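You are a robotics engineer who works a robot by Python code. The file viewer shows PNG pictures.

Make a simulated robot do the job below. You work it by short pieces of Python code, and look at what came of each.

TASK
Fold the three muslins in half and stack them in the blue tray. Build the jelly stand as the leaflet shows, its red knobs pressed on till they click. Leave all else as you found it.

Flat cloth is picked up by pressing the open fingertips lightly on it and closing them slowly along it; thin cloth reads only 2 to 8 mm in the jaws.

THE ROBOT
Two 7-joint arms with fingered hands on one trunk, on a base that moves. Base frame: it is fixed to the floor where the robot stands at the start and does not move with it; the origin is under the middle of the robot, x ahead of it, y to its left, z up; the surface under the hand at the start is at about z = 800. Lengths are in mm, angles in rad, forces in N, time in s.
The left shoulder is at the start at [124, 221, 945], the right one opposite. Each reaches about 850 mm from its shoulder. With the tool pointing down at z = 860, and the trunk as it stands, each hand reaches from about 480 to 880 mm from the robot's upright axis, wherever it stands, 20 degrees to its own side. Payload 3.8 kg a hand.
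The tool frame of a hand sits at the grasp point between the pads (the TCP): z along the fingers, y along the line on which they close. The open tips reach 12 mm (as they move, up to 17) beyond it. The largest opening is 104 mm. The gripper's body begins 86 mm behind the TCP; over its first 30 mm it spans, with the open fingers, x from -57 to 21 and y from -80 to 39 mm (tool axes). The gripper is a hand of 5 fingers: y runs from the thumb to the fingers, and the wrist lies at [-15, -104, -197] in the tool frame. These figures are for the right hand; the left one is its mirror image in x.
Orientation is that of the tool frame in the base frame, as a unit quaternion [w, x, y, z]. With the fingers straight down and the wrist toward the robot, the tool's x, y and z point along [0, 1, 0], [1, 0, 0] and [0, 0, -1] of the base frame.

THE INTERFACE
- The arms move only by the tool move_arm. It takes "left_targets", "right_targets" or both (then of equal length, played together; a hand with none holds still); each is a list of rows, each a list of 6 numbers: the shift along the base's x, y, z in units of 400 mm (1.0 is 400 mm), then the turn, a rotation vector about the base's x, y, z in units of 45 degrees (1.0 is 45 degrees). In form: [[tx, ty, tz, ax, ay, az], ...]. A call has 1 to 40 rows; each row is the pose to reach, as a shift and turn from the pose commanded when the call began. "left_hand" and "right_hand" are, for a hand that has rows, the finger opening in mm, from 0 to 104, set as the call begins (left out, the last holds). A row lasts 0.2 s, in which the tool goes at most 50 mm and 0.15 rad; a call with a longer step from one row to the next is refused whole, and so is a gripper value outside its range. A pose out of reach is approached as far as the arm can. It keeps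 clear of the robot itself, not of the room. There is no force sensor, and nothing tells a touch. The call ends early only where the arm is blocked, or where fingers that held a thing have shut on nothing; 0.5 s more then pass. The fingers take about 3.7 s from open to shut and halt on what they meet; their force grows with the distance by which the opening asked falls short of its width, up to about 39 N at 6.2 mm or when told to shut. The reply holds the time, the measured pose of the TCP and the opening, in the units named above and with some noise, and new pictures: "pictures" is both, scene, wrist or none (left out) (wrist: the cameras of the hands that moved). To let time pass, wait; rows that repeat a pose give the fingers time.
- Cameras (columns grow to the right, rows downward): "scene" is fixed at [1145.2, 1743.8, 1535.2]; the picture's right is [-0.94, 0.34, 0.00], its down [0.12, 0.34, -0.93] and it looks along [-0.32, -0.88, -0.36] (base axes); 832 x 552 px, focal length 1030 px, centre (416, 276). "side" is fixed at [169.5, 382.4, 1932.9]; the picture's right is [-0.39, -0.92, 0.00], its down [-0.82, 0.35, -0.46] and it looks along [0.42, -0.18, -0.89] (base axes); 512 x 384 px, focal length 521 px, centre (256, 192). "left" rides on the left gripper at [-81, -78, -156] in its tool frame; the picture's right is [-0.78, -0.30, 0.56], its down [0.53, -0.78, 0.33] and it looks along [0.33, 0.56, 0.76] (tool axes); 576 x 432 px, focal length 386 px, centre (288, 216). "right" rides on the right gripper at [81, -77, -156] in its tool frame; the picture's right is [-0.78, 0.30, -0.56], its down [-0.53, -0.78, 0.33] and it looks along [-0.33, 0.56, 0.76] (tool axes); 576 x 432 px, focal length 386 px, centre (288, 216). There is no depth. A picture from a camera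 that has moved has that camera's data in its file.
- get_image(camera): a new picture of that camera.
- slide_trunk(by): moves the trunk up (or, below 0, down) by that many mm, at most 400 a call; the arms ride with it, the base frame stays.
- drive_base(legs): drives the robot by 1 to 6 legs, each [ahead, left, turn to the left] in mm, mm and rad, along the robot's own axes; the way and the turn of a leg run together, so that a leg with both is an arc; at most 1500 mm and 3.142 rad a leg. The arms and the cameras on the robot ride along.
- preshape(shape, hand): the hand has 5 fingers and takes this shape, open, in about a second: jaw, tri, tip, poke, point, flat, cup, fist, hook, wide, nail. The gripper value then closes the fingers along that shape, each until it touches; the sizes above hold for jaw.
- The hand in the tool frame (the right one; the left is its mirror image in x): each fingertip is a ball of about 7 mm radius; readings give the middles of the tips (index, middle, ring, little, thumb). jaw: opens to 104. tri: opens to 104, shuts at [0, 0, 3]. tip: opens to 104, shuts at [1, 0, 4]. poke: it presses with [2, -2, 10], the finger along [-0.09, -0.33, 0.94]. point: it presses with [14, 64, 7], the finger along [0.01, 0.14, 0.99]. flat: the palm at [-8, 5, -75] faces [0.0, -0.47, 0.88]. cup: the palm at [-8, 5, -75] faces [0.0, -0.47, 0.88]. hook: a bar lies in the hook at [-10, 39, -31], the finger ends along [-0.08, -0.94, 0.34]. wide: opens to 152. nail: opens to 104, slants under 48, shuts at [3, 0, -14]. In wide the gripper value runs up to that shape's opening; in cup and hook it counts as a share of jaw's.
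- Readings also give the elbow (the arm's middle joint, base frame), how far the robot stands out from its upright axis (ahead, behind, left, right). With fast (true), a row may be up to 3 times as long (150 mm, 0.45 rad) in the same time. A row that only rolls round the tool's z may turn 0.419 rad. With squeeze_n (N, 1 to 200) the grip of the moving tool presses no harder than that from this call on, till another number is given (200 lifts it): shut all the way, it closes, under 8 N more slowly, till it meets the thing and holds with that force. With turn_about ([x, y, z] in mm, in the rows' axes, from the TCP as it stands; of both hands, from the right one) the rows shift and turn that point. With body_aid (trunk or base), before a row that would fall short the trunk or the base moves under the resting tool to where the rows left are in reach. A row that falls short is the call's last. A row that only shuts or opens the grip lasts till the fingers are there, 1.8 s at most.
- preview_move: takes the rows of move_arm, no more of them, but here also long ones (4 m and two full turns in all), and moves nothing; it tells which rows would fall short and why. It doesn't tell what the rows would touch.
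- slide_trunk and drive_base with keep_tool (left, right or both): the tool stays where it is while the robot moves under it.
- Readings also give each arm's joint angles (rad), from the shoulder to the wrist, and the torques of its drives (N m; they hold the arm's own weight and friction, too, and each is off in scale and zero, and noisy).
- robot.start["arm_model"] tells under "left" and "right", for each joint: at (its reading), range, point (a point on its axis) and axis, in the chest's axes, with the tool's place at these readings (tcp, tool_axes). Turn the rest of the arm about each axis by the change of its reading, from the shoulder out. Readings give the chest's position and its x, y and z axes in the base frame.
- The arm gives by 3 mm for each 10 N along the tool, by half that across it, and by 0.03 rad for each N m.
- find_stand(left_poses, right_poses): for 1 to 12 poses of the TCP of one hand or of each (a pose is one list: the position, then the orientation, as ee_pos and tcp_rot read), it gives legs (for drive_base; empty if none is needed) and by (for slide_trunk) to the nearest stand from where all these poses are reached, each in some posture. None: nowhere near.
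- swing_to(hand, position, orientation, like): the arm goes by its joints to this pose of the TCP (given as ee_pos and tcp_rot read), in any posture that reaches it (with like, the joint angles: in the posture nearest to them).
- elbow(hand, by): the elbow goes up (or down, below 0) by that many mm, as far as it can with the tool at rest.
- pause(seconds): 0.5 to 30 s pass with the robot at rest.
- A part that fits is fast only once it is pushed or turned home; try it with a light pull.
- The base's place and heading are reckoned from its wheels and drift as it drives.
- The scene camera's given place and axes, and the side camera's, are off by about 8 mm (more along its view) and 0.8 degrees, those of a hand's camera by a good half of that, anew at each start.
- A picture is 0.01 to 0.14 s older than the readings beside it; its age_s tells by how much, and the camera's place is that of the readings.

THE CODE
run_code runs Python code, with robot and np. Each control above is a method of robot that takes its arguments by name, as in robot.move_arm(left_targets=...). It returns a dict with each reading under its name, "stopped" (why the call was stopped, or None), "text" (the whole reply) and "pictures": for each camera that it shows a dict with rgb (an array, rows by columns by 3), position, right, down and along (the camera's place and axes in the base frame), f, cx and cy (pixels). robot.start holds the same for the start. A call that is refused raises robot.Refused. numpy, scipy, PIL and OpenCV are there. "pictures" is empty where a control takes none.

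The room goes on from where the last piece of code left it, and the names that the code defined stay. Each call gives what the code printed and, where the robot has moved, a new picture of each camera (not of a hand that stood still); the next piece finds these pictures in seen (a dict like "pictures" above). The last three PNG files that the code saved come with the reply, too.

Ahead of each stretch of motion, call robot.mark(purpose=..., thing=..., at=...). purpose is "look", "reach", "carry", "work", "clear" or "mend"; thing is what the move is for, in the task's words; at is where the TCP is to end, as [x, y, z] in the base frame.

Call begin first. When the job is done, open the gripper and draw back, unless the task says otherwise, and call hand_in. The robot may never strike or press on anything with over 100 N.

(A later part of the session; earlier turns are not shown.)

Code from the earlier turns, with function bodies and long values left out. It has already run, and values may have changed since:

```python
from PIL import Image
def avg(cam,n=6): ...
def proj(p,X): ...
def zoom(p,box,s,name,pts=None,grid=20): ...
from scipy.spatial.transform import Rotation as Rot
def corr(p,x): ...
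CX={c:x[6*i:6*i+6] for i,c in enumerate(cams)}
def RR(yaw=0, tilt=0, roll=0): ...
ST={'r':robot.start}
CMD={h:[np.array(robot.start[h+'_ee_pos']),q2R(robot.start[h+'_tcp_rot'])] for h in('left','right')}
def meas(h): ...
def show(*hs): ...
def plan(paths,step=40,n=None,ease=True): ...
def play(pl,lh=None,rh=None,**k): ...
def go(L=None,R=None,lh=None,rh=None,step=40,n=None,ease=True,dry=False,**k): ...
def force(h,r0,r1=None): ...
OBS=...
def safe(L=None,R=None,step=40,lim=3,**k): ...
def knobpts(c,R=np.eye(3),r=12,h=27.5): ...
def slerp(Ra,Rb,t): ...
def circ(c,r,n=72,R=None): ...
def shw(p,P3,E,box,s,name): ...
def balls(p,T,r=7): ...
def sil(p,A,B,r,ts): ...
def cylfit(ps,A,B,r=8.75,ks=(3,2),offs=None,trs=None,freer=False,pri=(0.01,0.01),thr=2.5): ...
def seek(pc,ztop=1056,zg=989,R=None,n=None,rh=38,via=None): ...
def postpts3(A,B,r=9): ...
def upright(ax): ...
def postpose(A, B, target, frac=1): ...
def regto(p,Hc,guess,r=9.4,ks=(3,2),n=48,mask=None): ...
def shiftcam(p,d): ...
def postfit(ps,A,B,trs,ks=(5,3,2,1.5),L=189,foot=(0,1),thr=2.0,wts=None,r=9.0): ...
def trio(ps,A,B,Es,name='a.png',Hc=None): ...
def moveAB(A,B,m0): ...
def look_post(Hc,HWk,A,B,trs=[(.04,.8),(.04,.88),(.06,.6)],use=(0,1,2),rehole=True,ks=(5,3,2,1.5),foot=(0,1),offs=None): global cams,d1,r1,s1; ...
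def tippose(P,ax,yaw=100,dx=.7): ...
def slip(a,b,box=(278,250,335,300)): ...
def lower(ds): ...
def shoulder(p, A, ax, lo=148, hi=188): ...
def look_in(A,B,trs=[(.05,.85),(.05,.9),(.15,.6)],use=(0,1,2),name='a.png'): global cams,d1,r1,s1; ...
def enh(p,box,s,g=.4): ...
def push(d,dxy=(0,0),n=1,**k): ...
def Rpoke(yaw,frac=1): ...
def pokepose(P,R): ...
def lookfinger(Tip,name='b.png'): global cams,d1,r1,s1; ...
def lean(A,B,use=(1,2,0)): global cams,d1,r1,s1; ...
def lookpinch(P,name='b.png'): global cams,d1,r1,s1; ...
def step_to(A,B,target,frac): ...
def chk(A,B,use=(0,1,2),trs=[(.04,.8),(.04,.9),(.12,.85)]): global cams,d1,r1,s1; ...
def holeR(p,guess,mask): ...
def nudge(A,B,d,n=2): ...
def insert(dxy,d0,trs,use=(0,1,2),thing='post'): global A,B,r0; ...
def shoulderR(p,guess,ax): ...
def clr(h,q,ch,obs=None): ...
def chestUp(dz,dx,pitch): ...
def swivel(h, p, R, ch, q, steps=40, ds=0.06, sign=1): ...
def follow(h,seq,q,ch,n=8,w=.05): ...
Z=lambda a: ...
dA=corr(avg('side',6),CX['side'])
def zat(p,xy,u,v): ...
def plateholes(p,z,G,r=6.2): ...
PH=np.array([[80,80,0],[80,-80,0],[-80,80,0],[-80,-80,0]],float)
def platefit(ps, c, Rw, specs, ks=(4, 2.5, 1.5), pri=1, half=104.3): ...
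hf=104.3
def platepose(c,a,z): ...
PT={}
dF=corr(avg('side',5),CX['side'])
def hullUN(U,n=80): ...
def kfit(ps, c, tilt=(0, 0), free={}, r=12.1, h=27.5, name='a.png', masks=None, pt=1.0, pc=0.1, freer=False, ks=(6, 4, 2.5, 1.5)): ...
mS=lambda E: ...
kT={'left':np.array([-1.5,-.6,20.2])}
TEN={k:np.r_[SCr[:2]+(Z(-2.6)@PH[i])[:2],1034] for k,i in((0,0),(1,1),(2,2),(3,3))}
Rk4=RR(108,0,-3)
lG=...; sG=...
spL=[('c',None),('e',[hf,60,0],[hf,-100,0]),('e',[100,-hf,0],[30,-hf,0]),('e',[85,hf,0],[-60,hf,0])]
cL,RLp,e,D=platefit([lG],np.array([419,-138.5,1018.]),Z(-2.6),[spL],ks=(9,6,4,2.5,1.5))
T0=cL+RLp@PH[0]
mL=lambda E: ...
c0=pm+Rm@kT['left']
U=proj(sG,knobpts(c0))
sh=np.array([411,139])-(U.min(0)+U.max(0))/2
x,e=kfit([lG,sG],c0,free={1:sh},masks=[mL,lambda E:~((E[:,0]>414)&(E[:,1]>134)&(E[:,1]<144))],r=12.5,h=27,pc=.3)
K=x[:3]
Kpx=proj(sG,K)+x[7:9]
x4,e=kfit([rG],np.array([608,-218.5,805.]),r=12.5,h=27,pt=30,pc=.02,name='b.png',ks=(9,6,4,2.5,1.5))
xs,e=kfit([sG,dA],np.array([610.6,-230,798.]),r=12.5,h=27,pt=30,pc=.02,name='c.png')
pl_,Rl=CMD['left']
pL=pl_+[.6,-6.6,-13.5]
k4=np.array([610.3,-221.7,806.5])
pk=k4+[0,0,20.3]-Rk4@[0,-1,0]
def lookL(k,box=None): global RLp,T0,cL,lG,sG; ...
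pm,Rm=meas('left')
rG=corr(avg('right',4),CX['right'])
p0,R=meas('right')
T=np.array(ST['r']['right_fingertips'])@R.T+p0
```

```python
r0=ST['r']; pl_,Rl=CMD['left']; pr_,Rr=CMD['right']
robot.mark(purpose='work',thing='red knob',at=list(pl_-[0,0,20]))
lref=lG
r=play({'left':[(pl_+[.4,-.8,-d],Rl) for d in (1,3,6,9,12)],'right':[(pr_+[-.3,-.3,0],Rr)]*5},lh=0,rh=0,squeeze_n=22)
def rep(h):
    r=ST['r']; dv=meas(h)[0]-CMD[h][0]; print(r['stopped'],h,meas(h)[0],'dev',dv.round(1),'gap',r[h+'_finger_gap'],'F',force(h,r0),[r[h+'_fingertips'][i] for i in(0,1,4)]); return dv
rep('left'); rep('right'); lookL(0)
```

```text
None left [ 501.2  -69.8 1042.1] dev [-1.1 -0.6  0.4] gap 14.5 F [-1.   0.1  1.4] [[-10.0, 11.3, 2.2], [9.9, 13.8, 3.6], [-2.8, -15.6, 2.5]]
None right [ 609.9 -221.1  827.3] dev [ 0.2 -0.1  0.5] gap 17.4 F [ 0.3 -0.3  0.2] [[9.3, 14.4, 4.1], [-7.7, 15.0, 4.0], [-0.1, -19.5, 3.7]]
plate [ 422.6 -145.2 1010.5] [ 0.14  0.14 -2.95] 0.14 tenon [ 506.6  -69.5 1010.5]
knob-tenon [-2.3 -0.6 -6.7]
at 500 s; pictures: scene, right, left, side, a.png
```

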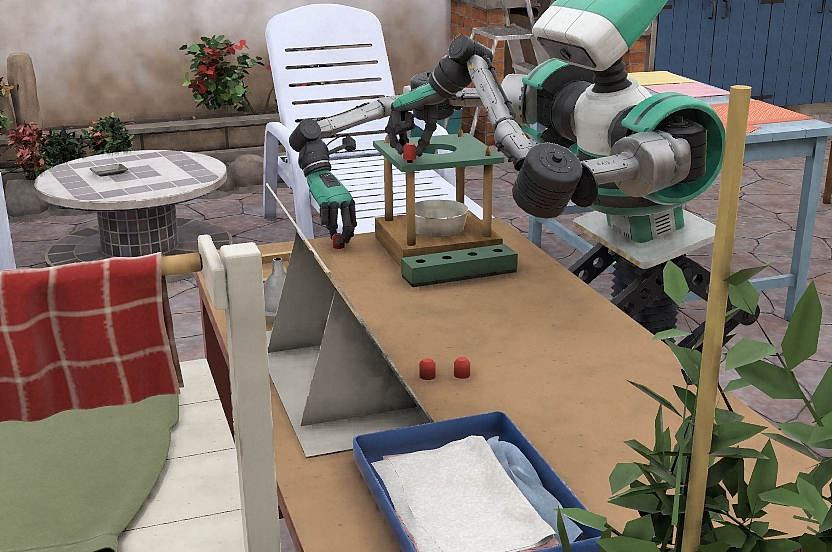

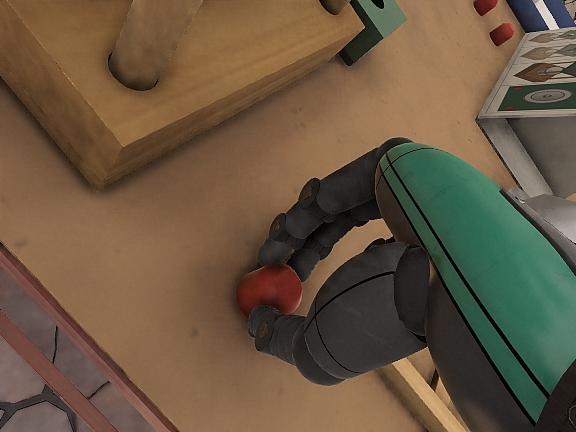

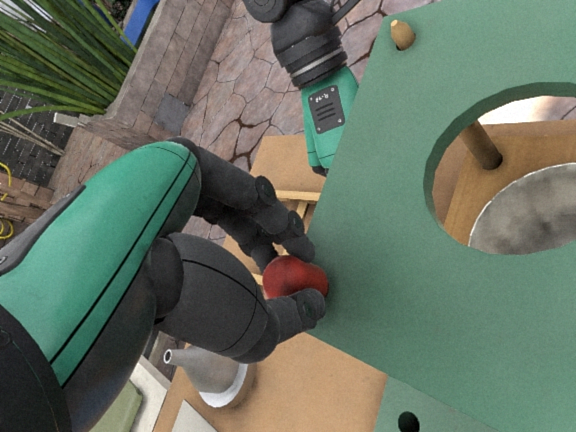

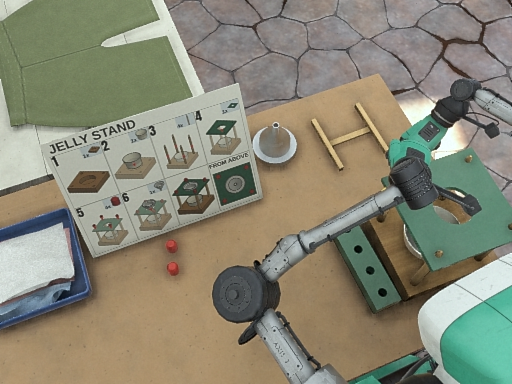

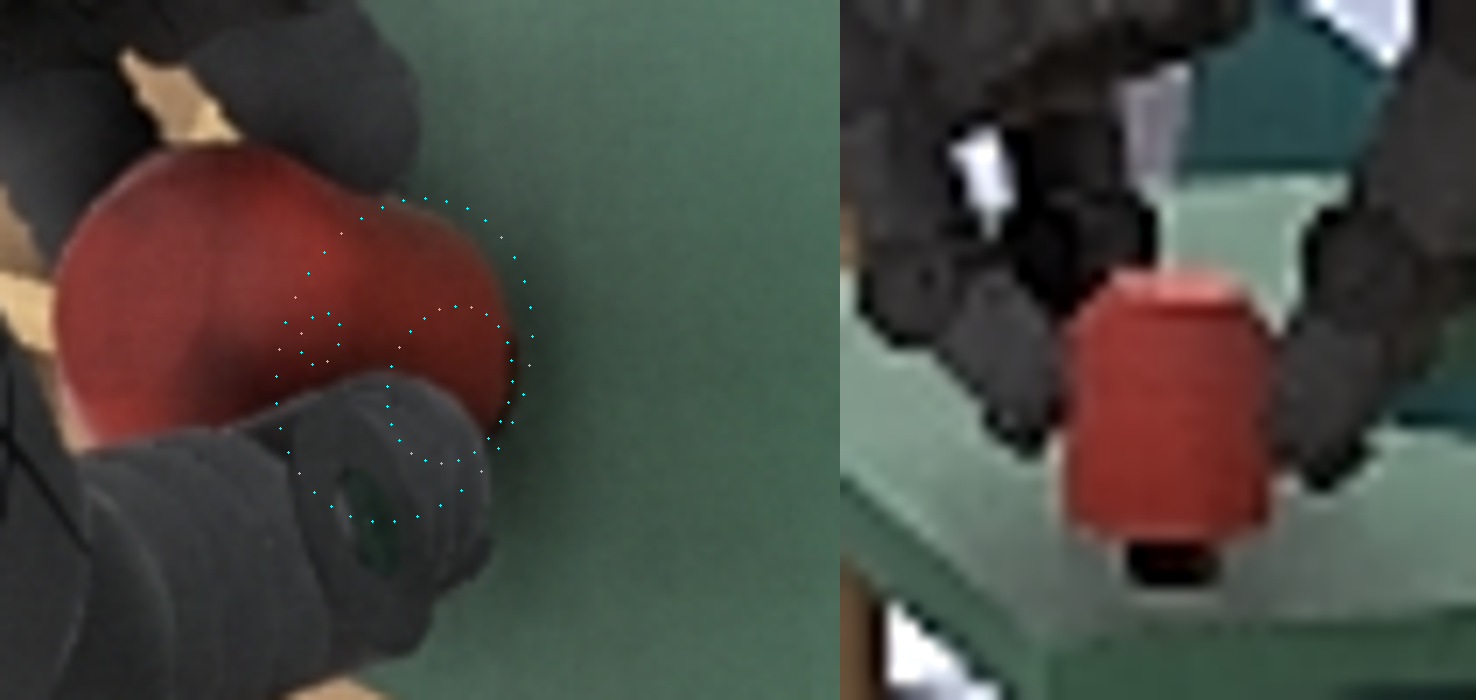

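```python
pl_,Rl=CMD['left']
r=play({'left':[(pl_+[0,0,-d],Rl) for d in (3,6,9)]}); rep('left'); lookL(0)
```

```text
None left [ 500.5  -70.1 1035.5] dev [-1.8 -0.9  2.8] gap 13.7 F [-2.3 -0.2  5.5] [[-9.3, 10.1, 3.9], [7.4, 15.9, 4.9], [0.9, -15.9, 2.6]]
plate [ 422.8 -145.3 1011.5] [ 0.19  0.15 -2.84] 0.19 tenon [ 506.7  -69.4 1011.6]
knob-tenon [ -3.   -1.  -14.3]
at 502 s; pictures: scene, left, side, a.png
```

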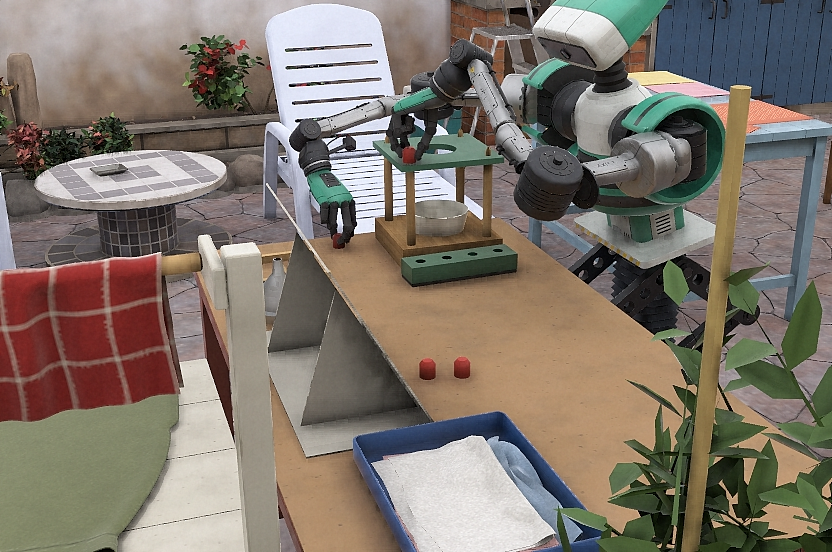

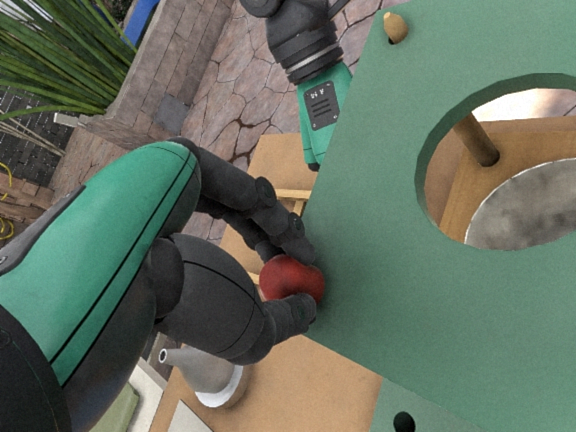

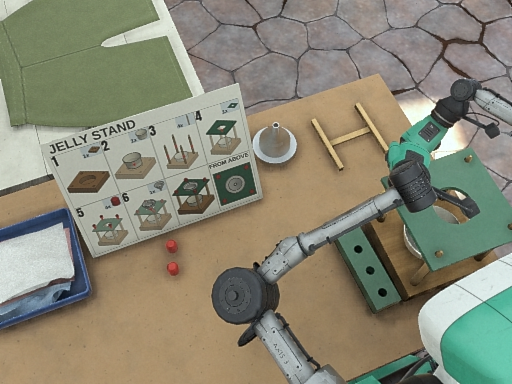

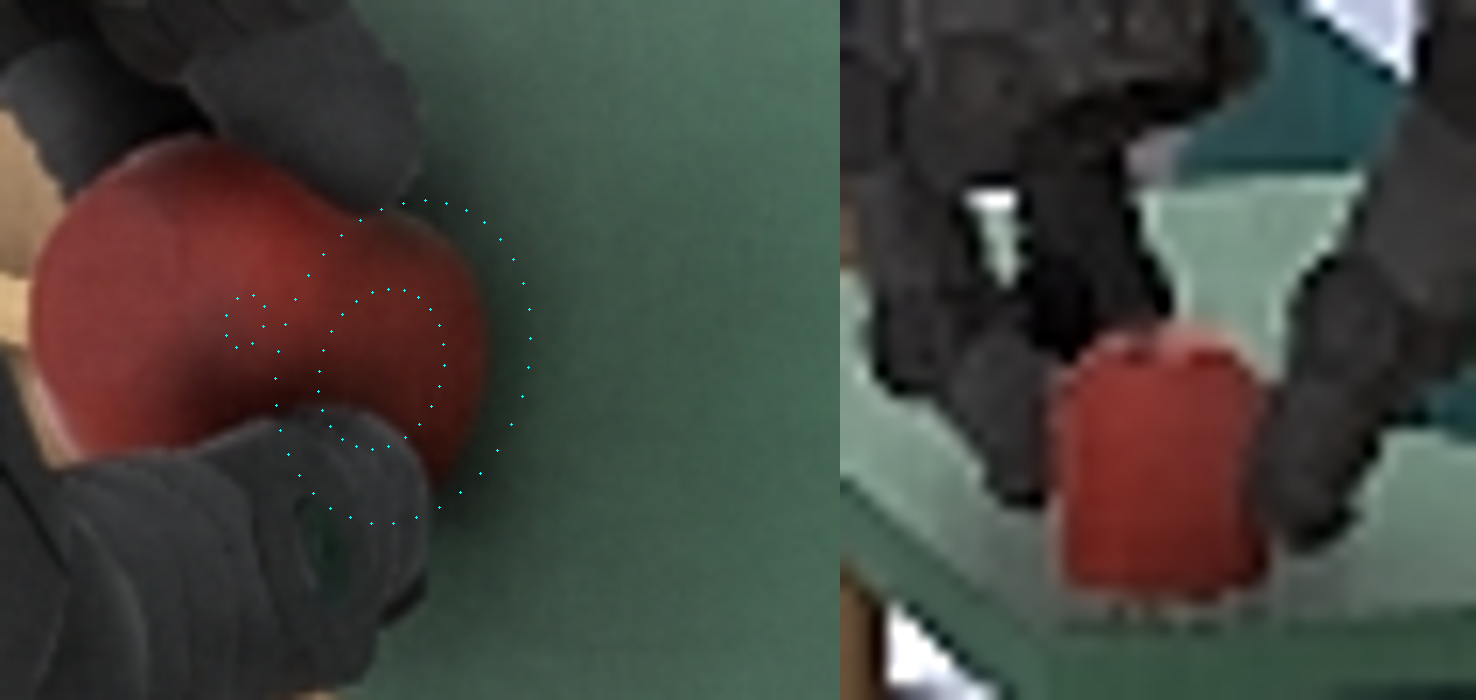

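```python
def kheight(k,p=None,mask=None,name='b.png'):
    p=p or sG; c=np.r_[PT[k][:2],1012.1]; u,v=proj(p,c+[0,0,14])
    m=mask or (lambda E:(np.abs(E[:,0]-u)<4.5)|(E[:,1]>v+3))
    x,e=kfit([p],c,free={0:(0,0)},r=12.6,h=27.6,pc=50,pt=50,masks=[m],name=name,ks=(4,3,2,1.5)); s=np.linalg.norm(c-p['position'])/p['f']
    print('knob',k,'side %.1f  above plate %.1f mm'%(x[7]*s,-x[8]*s/.97),e); return x
kheight(0)
```

```text
knob 0 side -1.3  above plate 0.9 mm 0.09
at 502 s; pictures: b.png
```

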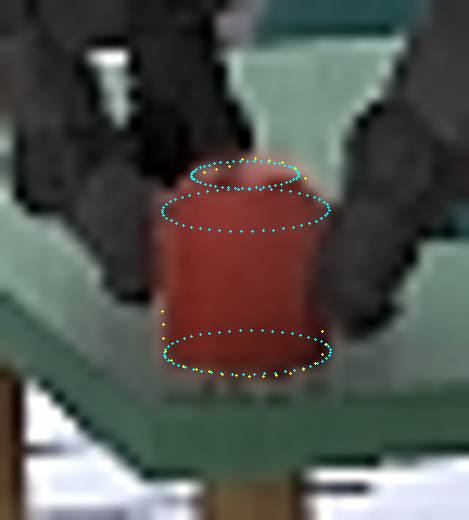

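```python
pl_,Rl=CMD['left']
r=play({'left':[(pl_+[-.6,0,-d],Rl) for d in (3,6)]}); rep('left'); lookL(0); kheight(0)
```

```text
None left [ 500.   -69.7 1034. ] dev [-1.7 -0.5  7.3] gap 14.7 F [-1.5  1.3 16.6] [[-8.9, 10.1, 3.3], [8.8, 16.5, 3.9], [1.2, -16.9, 1.7]]
plate [ 423.2 -145.  1011.1] [ 0.21  0.09 -2.85] 0.19 tenon [ 507.1  -69.1 1011.3]
knob-tenon [ -3.9  -0.9 -15.5]
knob 0 side -1.0  above plate 0.5 mm 0.09
at 503 s; pictures: scene, side, a.png, b.png
```

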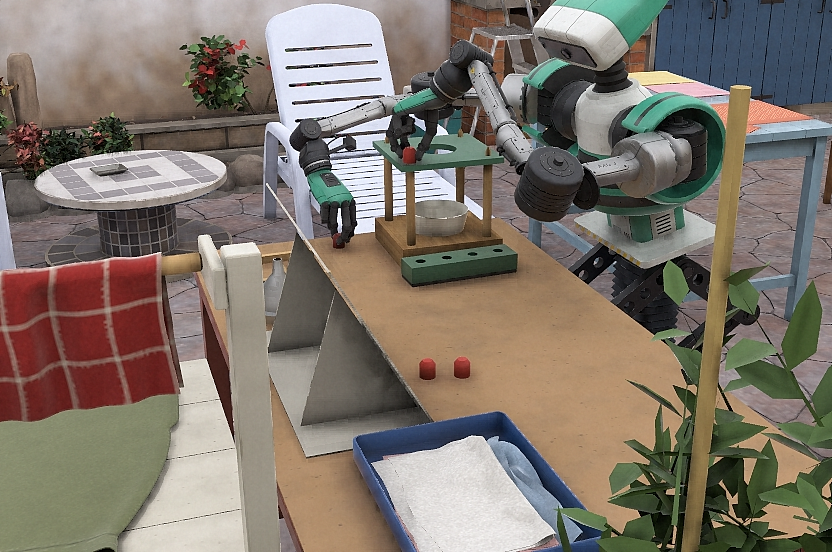

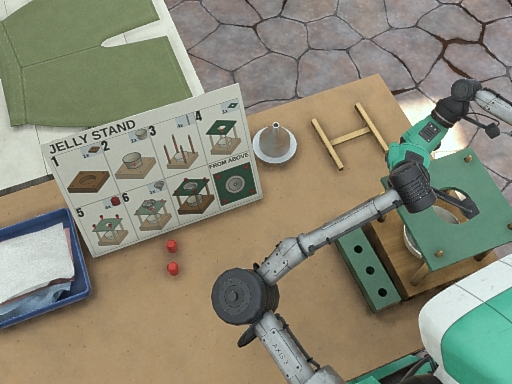

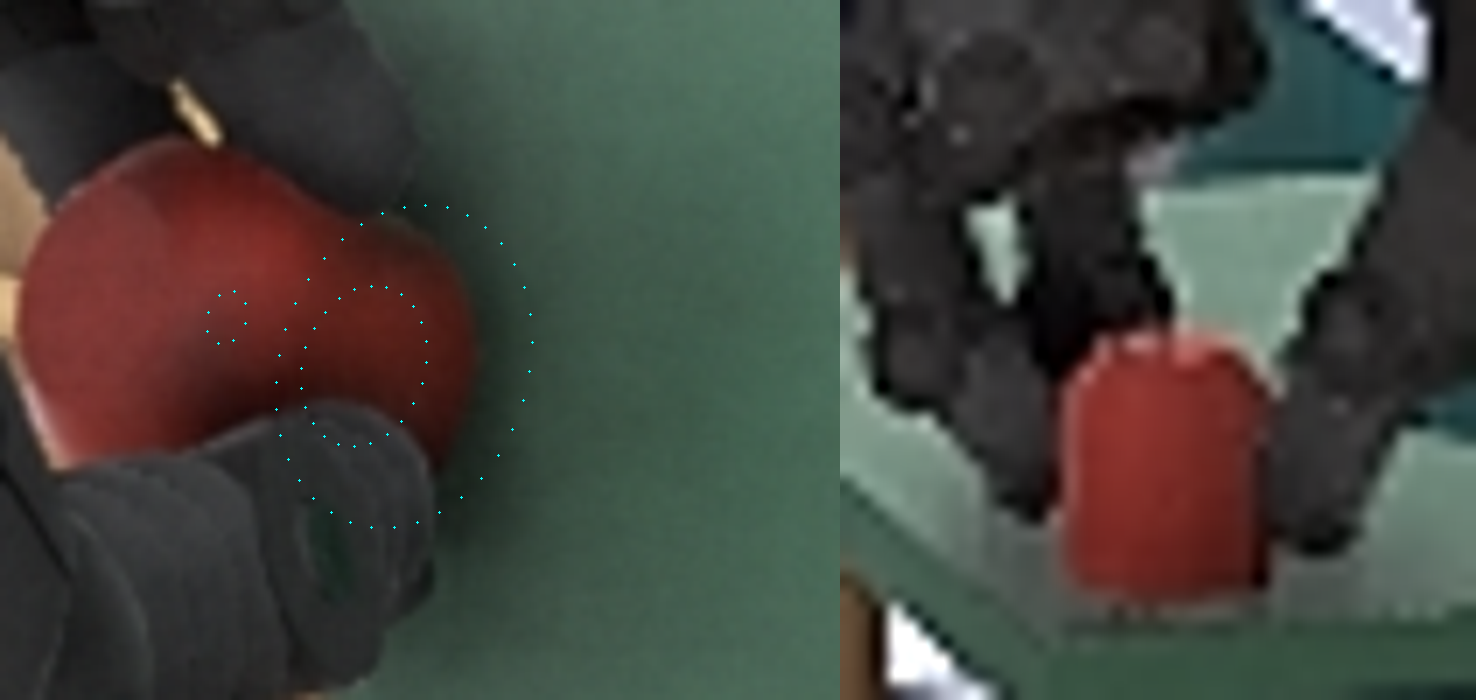

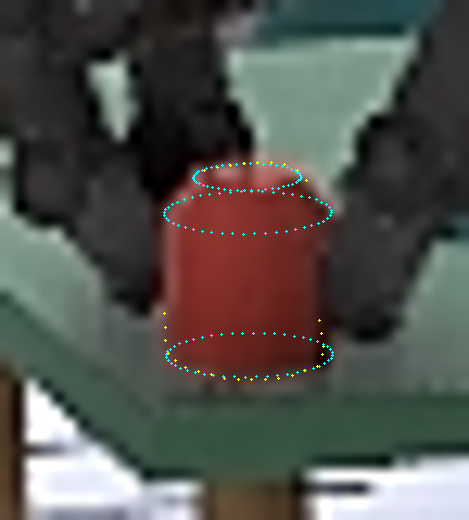

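```python
pl_,Rl=CMD['left']
r=play({'left':[(pl_+[0,0,-d],Rl) for d in (2,4.5,7)]},lh=0,squeeze_n=30); rep('left'); lookL(0); kheight(0)
```

```text
None left [ 499.3  -70.  1030.5] dev [-2.4 -0.8 10.8] gap 13.7 F [-2.4  2.4 23.7] [[-9.1, 8.9, 3.2], [6.2, 16.0, 3.9], [0.3, -16.1, 1.8]]
plate [ 423.  -144.6 1011. ] [ 0.09  0.14 -2.64] 0.16 tenon [ 506.6  -68.4 1011. ]
knob-tenon [ -4.1  -2.  -18.7]
knob 0 side -0.7  above plate -0.2 mm 0.19
at 503 s; pictures: scene, left, side, a.png, b.png
```

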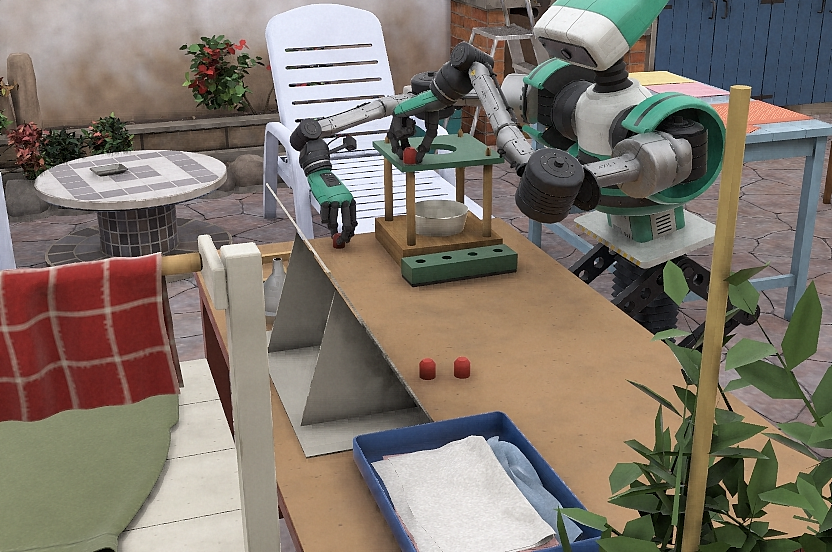

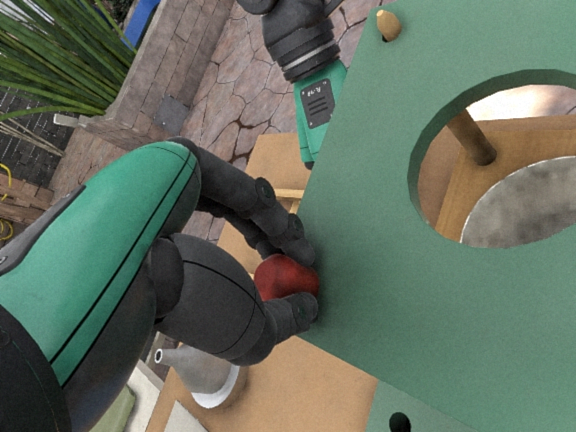

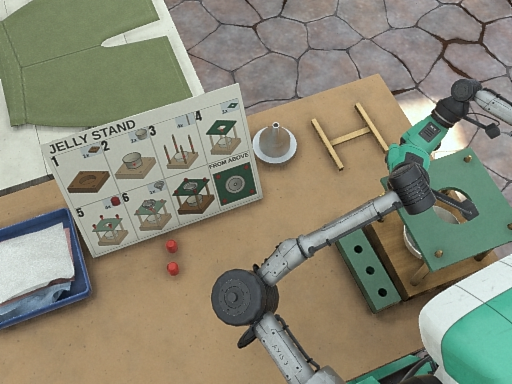

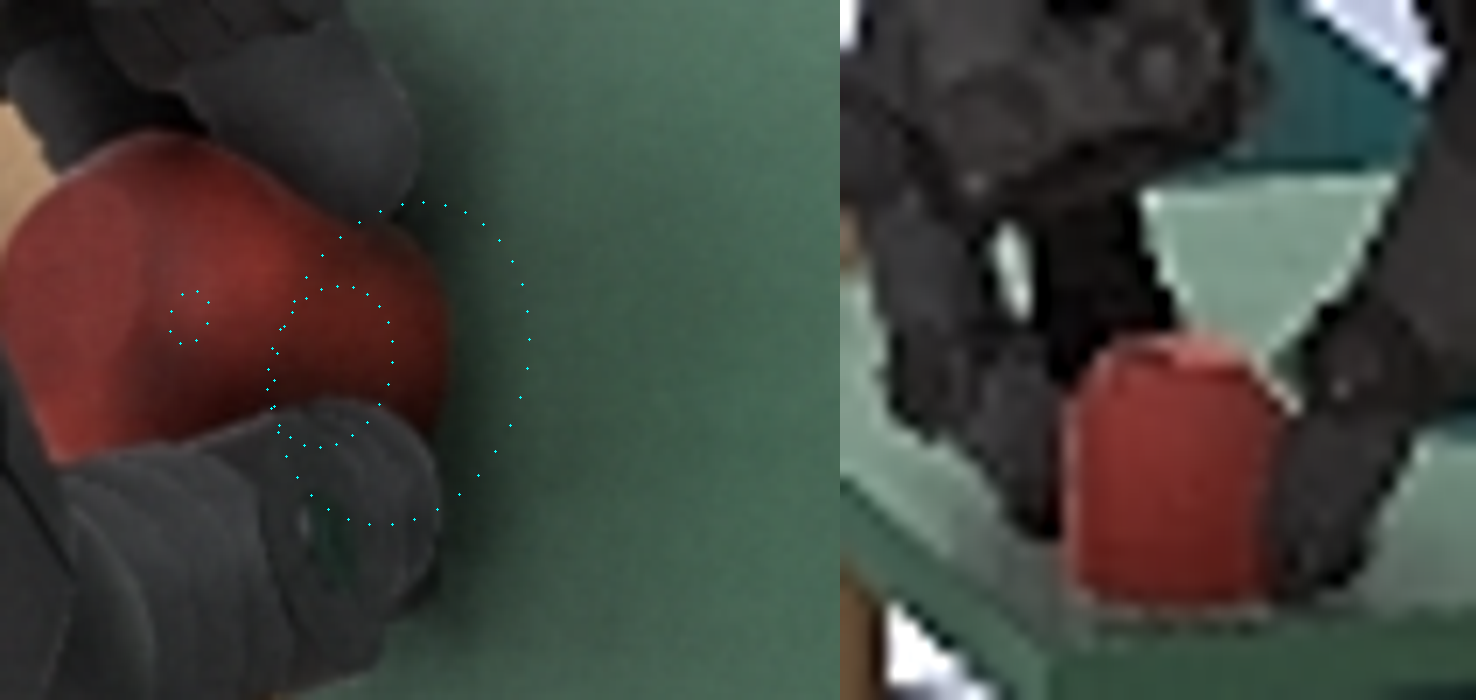

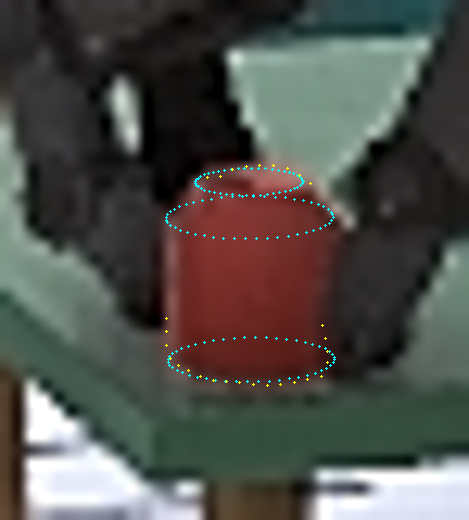

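```python
pl_,Rl=CMD['left']; pm=meas('left')[0]
r=play({'left':[(pl_+[-.8,0,d],Rl) for d in (5,10,13.5,13.5)]}); rep('left'); lookL(0); kheight(0)
```

```text
None left [ 499.2  -69.9 1032.2] dev [-1.7 -0.7 -1. ] gap 12.0 F [-1.8 -1.5 -4.3] [[-8.6, 10.1, 2.5], [4.2, 16.1, 5.3], [0.3, -16.1, 1.8]]
plate [ 423.5 -144.3 1011.3] [ 0.13  0.05 -2.7 ] 0.17 tenon [ 507.1  -68.1 1011.4]
knob-tenon [ -5.   -2.  -17.5]
knob 0 side -1.0  above plate -0.4 mm 0.1
at 505 s; pictures: scene, side, a.png, b.png
```

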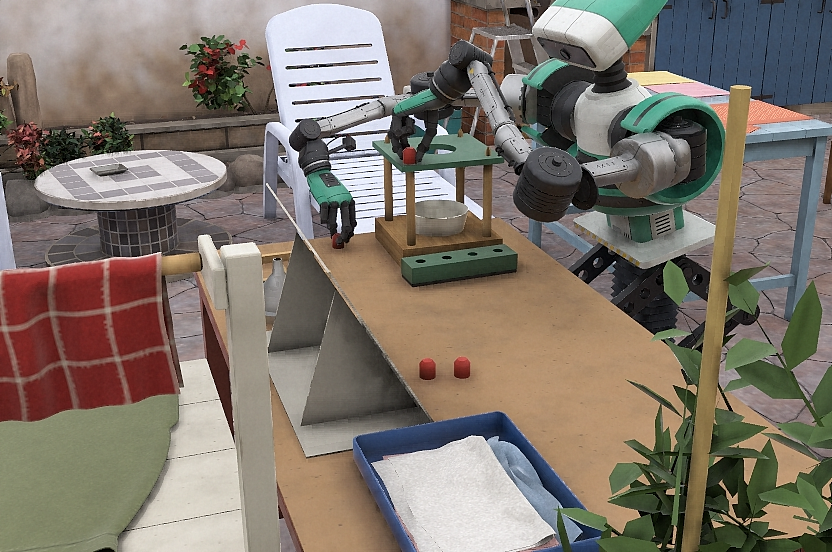

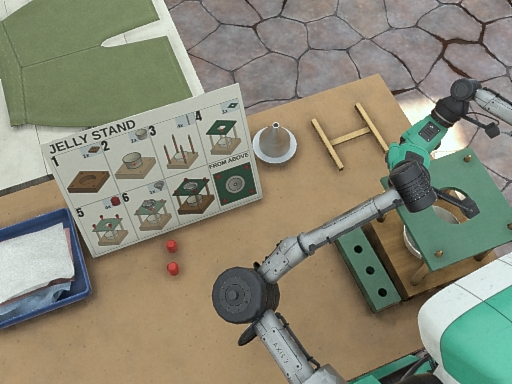

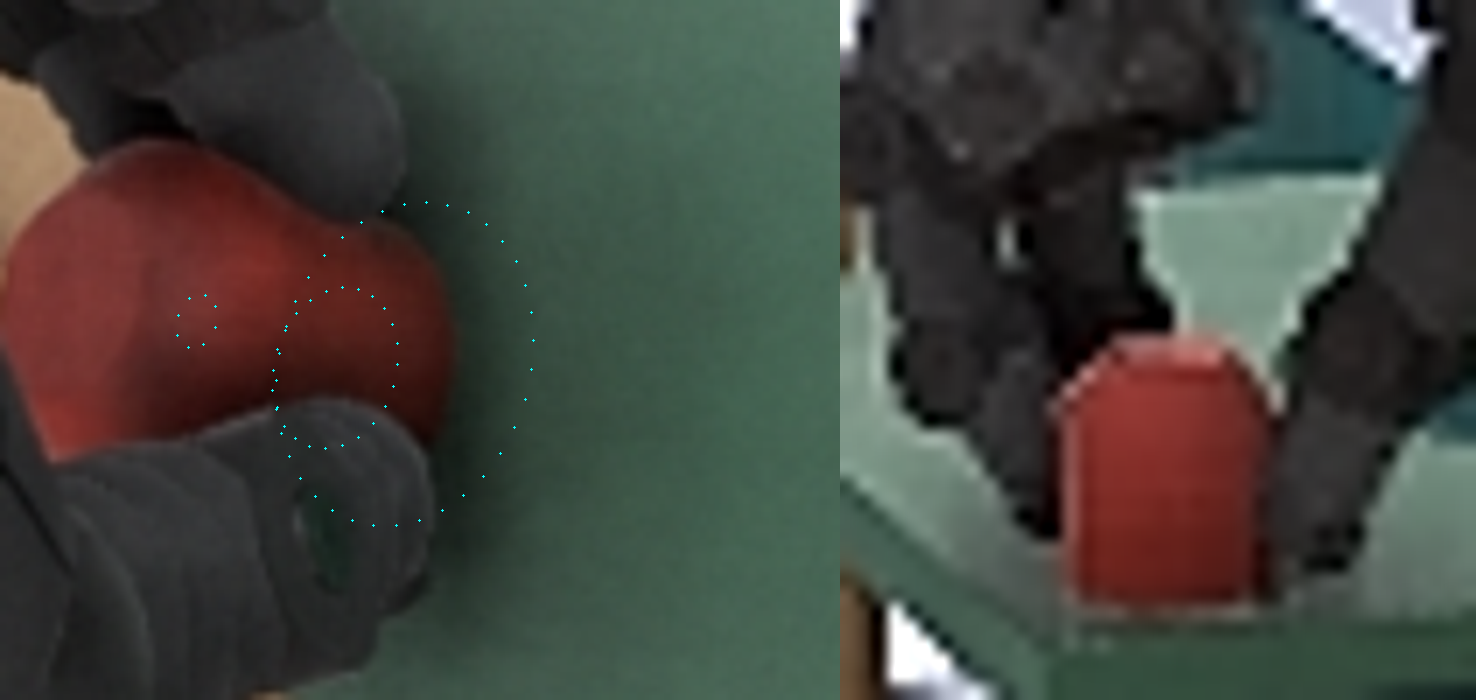

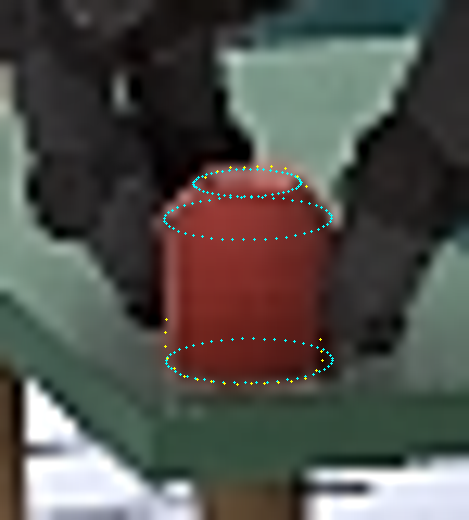

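```python
pl_,Rl=CMD['left']
r=play({'left':[(pl_+[-.6,-.3,1.8],Rl)]*2}); rep('left'); lookL(0); kheight(0)
```

```text
None left [ 499.7  -69.5 1032.6] dev [-0.6 -0.  -2.4] gap 11.5 F [-0.1 -1.4 -9.1] [[-8.6, 10.1, 2.5], [4.2, 16.1, 5.3], [0.3, -16.1, 1.8]]
plate [ 424.1 -143.8 1011.3] [ 0.11 -0.02 -2.78] 0.19 tenon [ 507.9  -67.7 1011.5]
knob-tenon [ -5.2  -2.  -17.1]
knob 0 side -1.4  above plate -0.5 mm 0.1
at 505 s; pictures: scene, side, a.png, b.png
```

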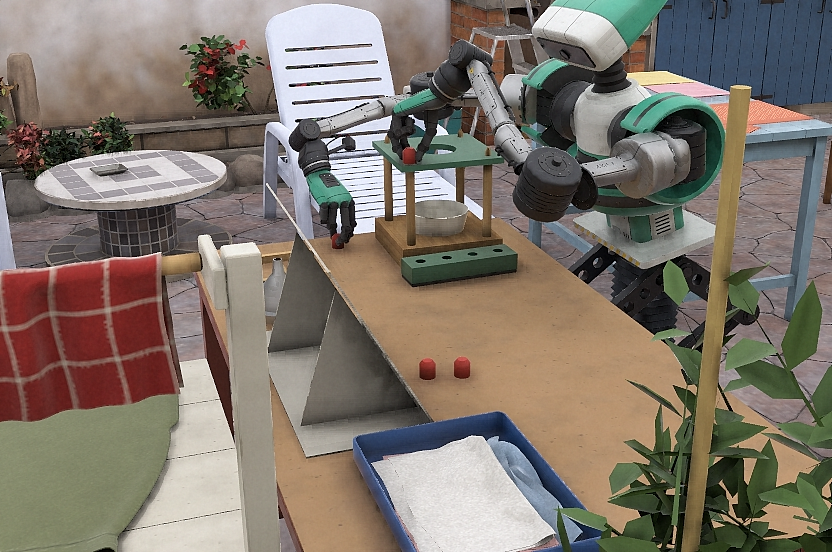

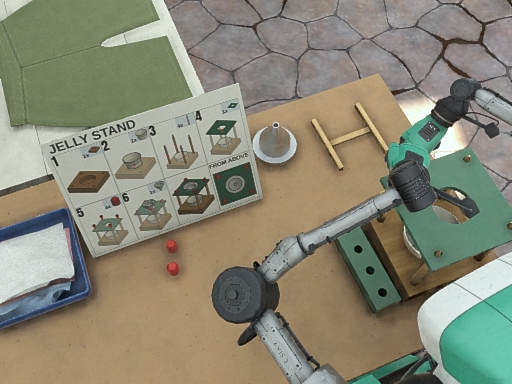

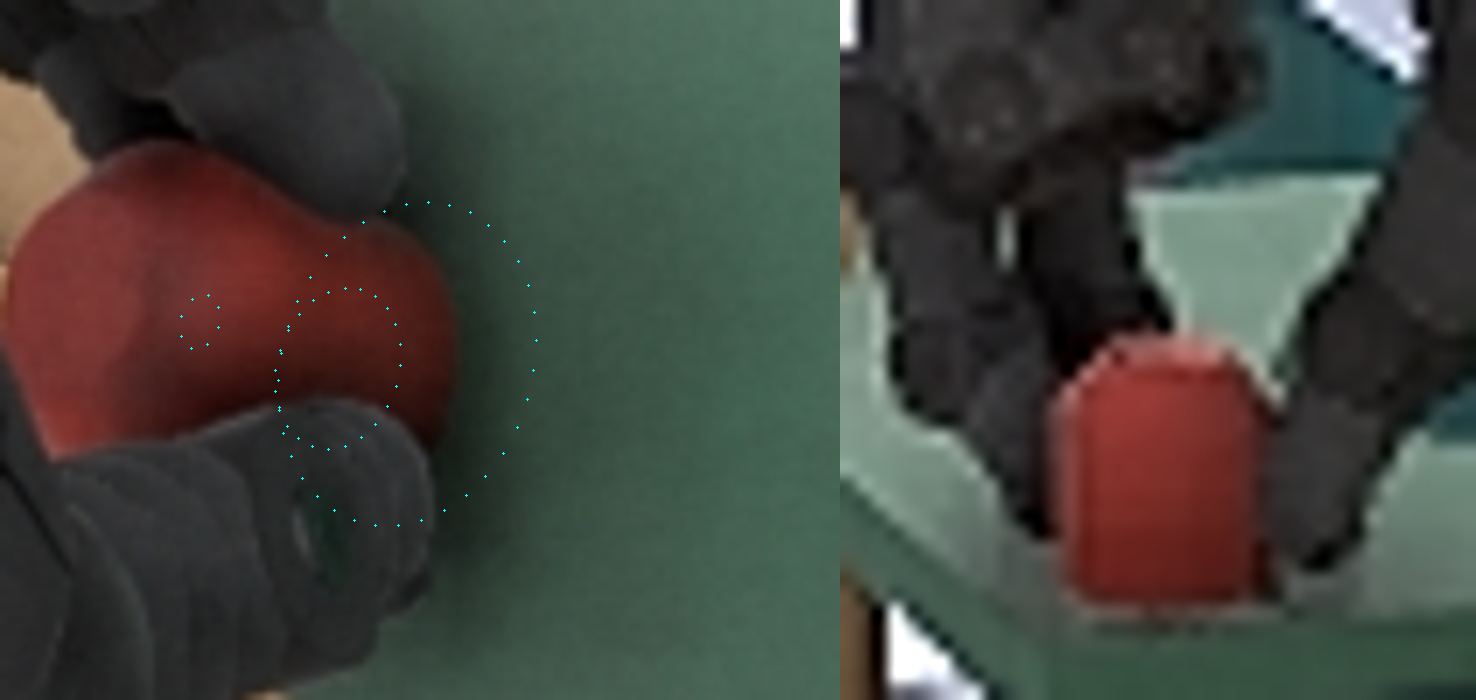

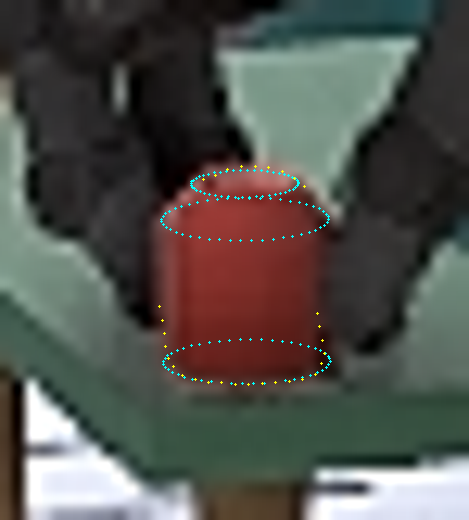

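```python
pl_,Rl=CMD['left']; pm=meas('left')[0]
robot.mark(purpose='clear',thing='red knob',at=[500,-69,1075])
r=play({'left':[(np.r_[pm[:2]+[.5,0],1032.5],Rl)]*3},lh=44); print(r['left_finger_gap'],[r['left_fingertips'][i] for i in(0,1,4)])
rG=corr(avg('right',4),CX['right']); pm,Rm=meas('right')
mR=lambda E:~((E[:,1]>303)&(E[:,0]>247)&(E[:,0]<290))
x,e=kfit([rG],np.array([610,-222,808.]),r=12.8,h=28,masks=[mR],pt=30,pc=.05,name='b.png'); print(x.round(2),e); kT['right']=Rm.T@(x[:3]-pm); print(kT)
OBS['knobs']=(np.array([[503,-62,1035.]]),14)
pr_,Rr=CMD['right']; RH=Z(-8)@Rr; pH=TEN[3]+[0,0,15]-RH@kT['right']
Rw=[(pr_+[0,0,70],Rr),(np.array([603,-232,1020.]),Rr),(np.array([560,-240,1092.]),slerp(Rr,RH,.3)),(np.array([420,-228,1098.]),slerp(Rr,RH,.75)),(pH,RH)]
k2=np.array([590.5,408,798.]); Rk2=RR(-55,2,2); pl_,Rl=CMD['left']
Lw=[(pl_+[0,0,36],Rl),(np.array([512,20,1090.]),Rl),(np.array([540,170,1060.]),slerp(Rl,Rk2,.5)),(np.array([577,340,960.]),Rk2),(k2+[0,0,68],Rk2)]
ok=safe(Lw,Rw); pl=plan({'left':Lw,'right':Rw})
for (a,_),(b,_) in zip(pl['left'],pl['right']): print(a.round(),b.round())
```

```text
39.7 [[-7.9, 28.3, 3.4], [5.7, 28.6, 4.6], [-0.2, -29.3, 3.6]]
[ 611.8  -219.64  803.44   -0.      0.     12.8    28.  ] 0.24
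{'left': array([-0.27069322,  0.2507147 , 22.47432184]), 'right': array([-0.89238563,  0.59923894, 23.73890223])}
clear {('left', 'knobs'): (79, 'palm_o', 0), ('right', 'posts'): (70, 'palm_i', 2), ('right', 'plate'): (51, 'palm_i', 2)} ikerr {'left': np.float64(0.0), 'right': np.float64(0.0)} {'left': array([ 1.15,  1.3 , -0.82,  1.51,  1.9 , -1.2 , -0.9 ]), 'right': array([ 2.21,  1.57, -1.29,  2.22,  2.53, -1.66, -0.83])}
[ 500.  -70. 1042.] [ 610. -221.  841.]
[ 500.  -70. 1059.] [ 610. -221.  872.]
[ 501.  -67. 1073.] [ 610. -221.  914.]
[ 504.  -41. 1083.] [ 608. -225.  959.]
[ 509.   -3. 1089.] [ 605. -230. 1001.]
[ 514.   34. 1090.] [ 601. -233. 1030.]
[ 521.   73. 1084.] [ 593. -236. 1056.]
[ 529.  114. 1075.] [ 581. -238. 1077.]
[ 537.  155. 1064.] [ 566. -240. 1090.]
[ 545.  193. 1052.] [ 548. -240. 1093.]
[ 553.  230. 1036.] [ 523. -238. 1095.]
[ 561.  267. 1015.] [ 493. -235. 1097.]
[569. 301. 992.] [ 460. -232. 1098.]
[575. 333. 967.] [ 428. -229. 1098.]
[581. 360. 939.] [ 398. -225. 1096.]
[586. 384. 906.] [ 367. -221. 1086.]
[589. 401. 879.] [ 344. -217. 1077.]
[590. 408. 866.] [ 333. -216. 1073.]
at 506 s; pictures: scene, left, side, b.png
```

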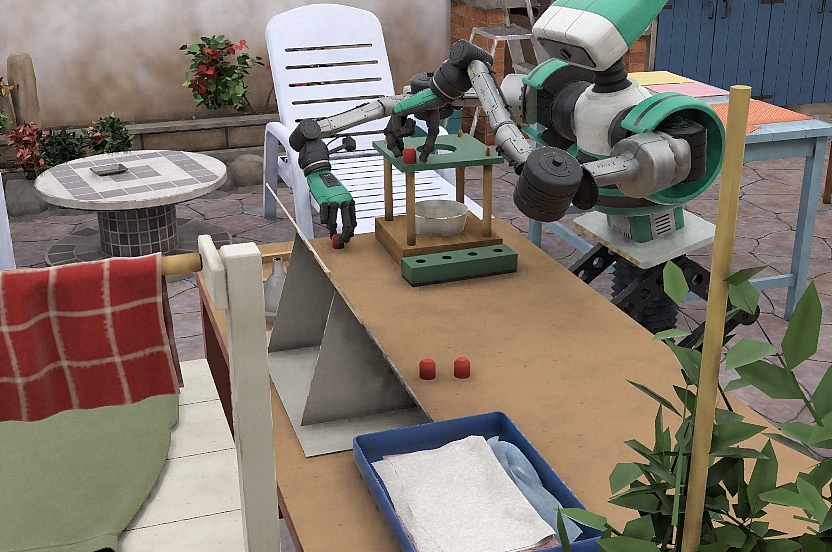

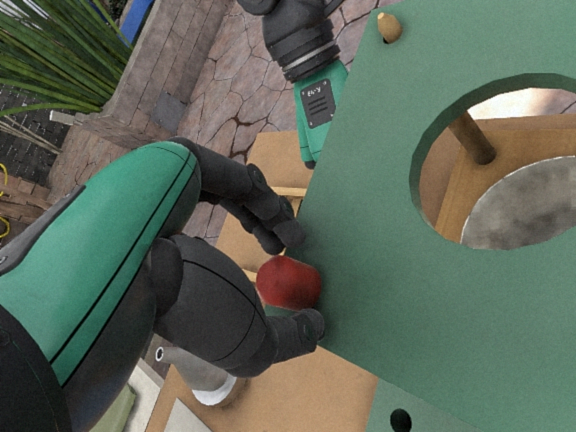

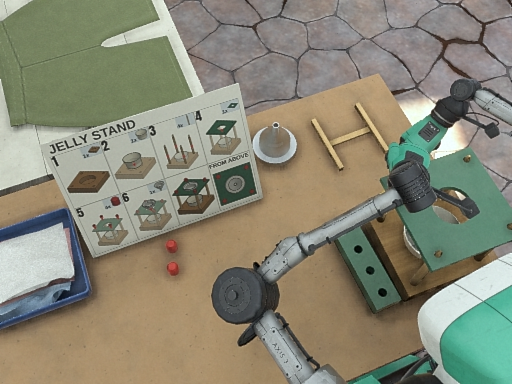

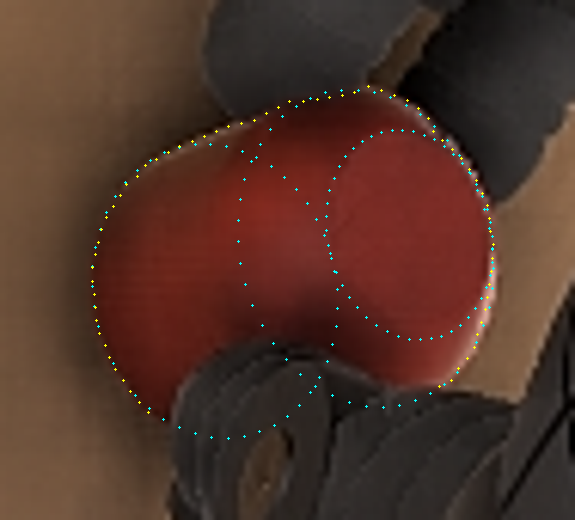

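```python
kT['right']=np.array([.2,-.5,21.6])
robot.mark(purpose='carry',thing='red knob',at=list(pH))
r=play(pl,squeeze_n=15); show('left','right')
rG=corr(avg('right',4),CX['right']); lG=corr(avg('left',5),CX['left']); sG=corr(avg('scene',6),CX['scene']); dG=corr(avg('side',5),CX['side'])
kheight(0,mask=lambda E:np.ones(len(E),bool))
```

```text
left [589.9 408.2 866.1] ypr [-55.    2.3   1.9] gap 44.3 dev [-0.6  0.2  0.1] q [0.963, 1.234, -0.552, 1.511, 1.803, -1.278, -0.883] tq [9.62, 5.5, 11.97, 2.22, 0.58, 0.23, 0.08] elbow [208.0, 514.2, 1007.0]
right [ 333.4 -215.9 1073.2] ypr [100.2  -0.   -2.8] gap 16.4 dev [-0.1 -0.2  0.5] q [2.37, 1.569, -1.445, 2.211, 2.531, -1.662, -0.829] tq [4.68, -4.2, 4.79, -2.58, 0.55, 0.44, -0.24] elbow [142.1, -491.0, 1092.2]
base [39.7, 20.1, 0.001] chest [78.2, 21.5, 1081.6] t 510.4
knob 0 side -0.8  above plate -0.3 mm 0.06
at 510 s; pictures: scene, right, left, side, b.png
```

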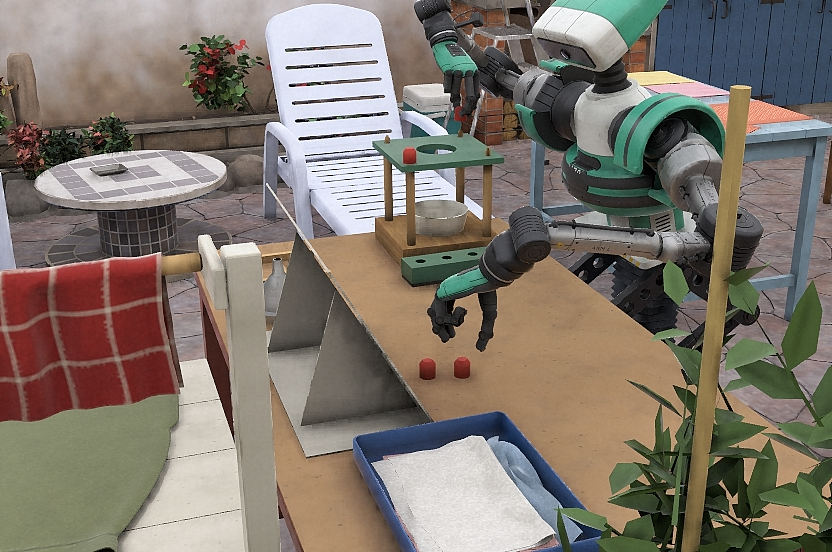

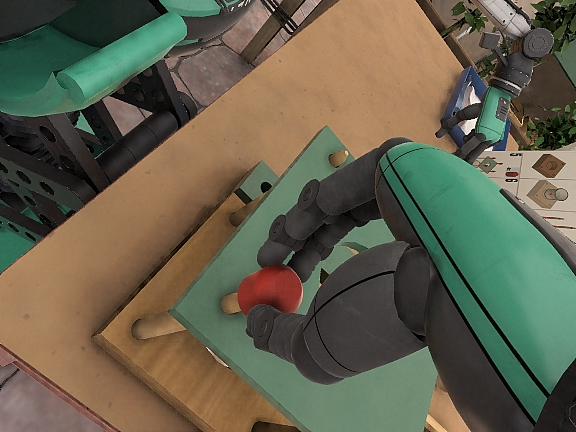

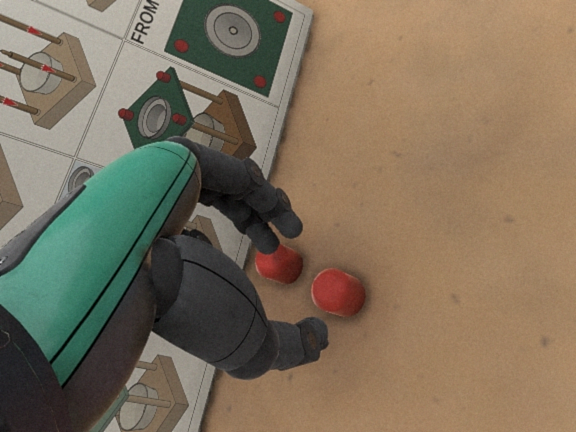

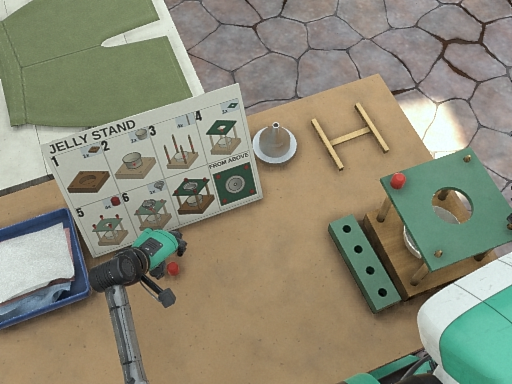

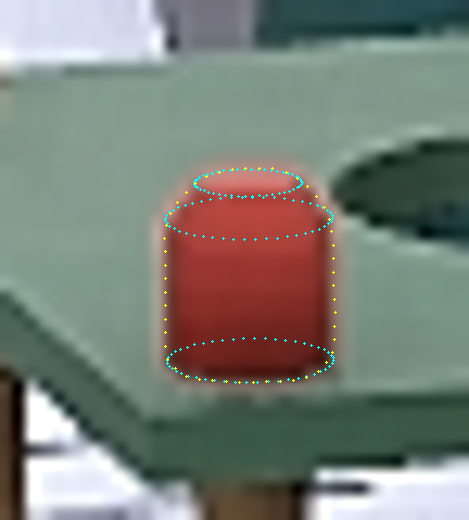

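```python
spRt=[('e',[-hf,-100,0],[-hf,100,0]),('e',[-100,-hf,0],[-20,-hf,0]),('e',[-100,hf,0],[-55,hf,0]),('e',[hf,-55,0],[hf,-15,0])]
cR_,RRp,e,D=platefit([rG],np.array([419,-139,1018.]),Z(-2.6),[spRt],ks=(8,6,4,2.5,1.5),pri=3); T3=cR_+RRp@PH[3]; print(cR_.round(1),Rot.from_matrix(RRp).as_euler('xyz',degrees=True).round(2),e,'tenon',T3.round(1))
pm,Rm=meas('right'); K=pm+Rm@kT['right']; print('knob-tenon',(K-T3-[0,0,16]).round(1))
a=shw(rG,[circ(T3,6.3,24),circ(T3+[0,0,16],2,8),circ(K,12.6,36),circ(cR_+RRp@PH[2],6.3,24)],np.vstack([E for p,E in D]),(160,115,460,432),3,'a.png')
zoom(sG,(440,90,480,145),16,'c.png',grid=10)
x2,e=kfit([lG],np.array([590.5,408,798.]),r=12.6,h=27.6,pt=300,pc=.02,name='b.png',ks=(9,6,4,2.5,1.5)); print('k2',x2.round(1),e)
for z in (795,798,801): print(z,(lG['position']+(x2[:3]-lG['position'])*(z-lG['position'][2])/(x2[2]-lG['position'][2])).round(1))
xs,e=kfit([sG,dG],np.array([592,405,798.]),r=12.5,h=27,pt=300,pc=.02,name=None); print('k2 W',xs.round(1),e)
xs1,e=kfit([sG,dF],np.array([644,390,798.]),r=12.5,h=27,pt=300,pc=.02,name=None); print('k1 W',xs1.round(1),e)
```

```text
[ 420.2 -139.7 1019.5] [ 0.13 -0.62 -3.1 ] 0.08 tenon [ 336.  -215.3 1018.5]
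knob-tenon [-1.6 -1.  17.1]
k2 [595.4 404.5 797.9  -0.    0.   12.6  27.6] 0.19
795 [597.  404.1 795. ]
798 [595.3 404.5 798. ]
801 [593.6 404.9 801. ]
k2 W [593.9 405.4 799.1  -0.   -0.   12.5  27. ] 0.1
k1 W [645.9 390.8 799.   -0.   -0.   12.5  27. ] 0.18
at 510 s; pictures: a.png, c.png, b.png
```

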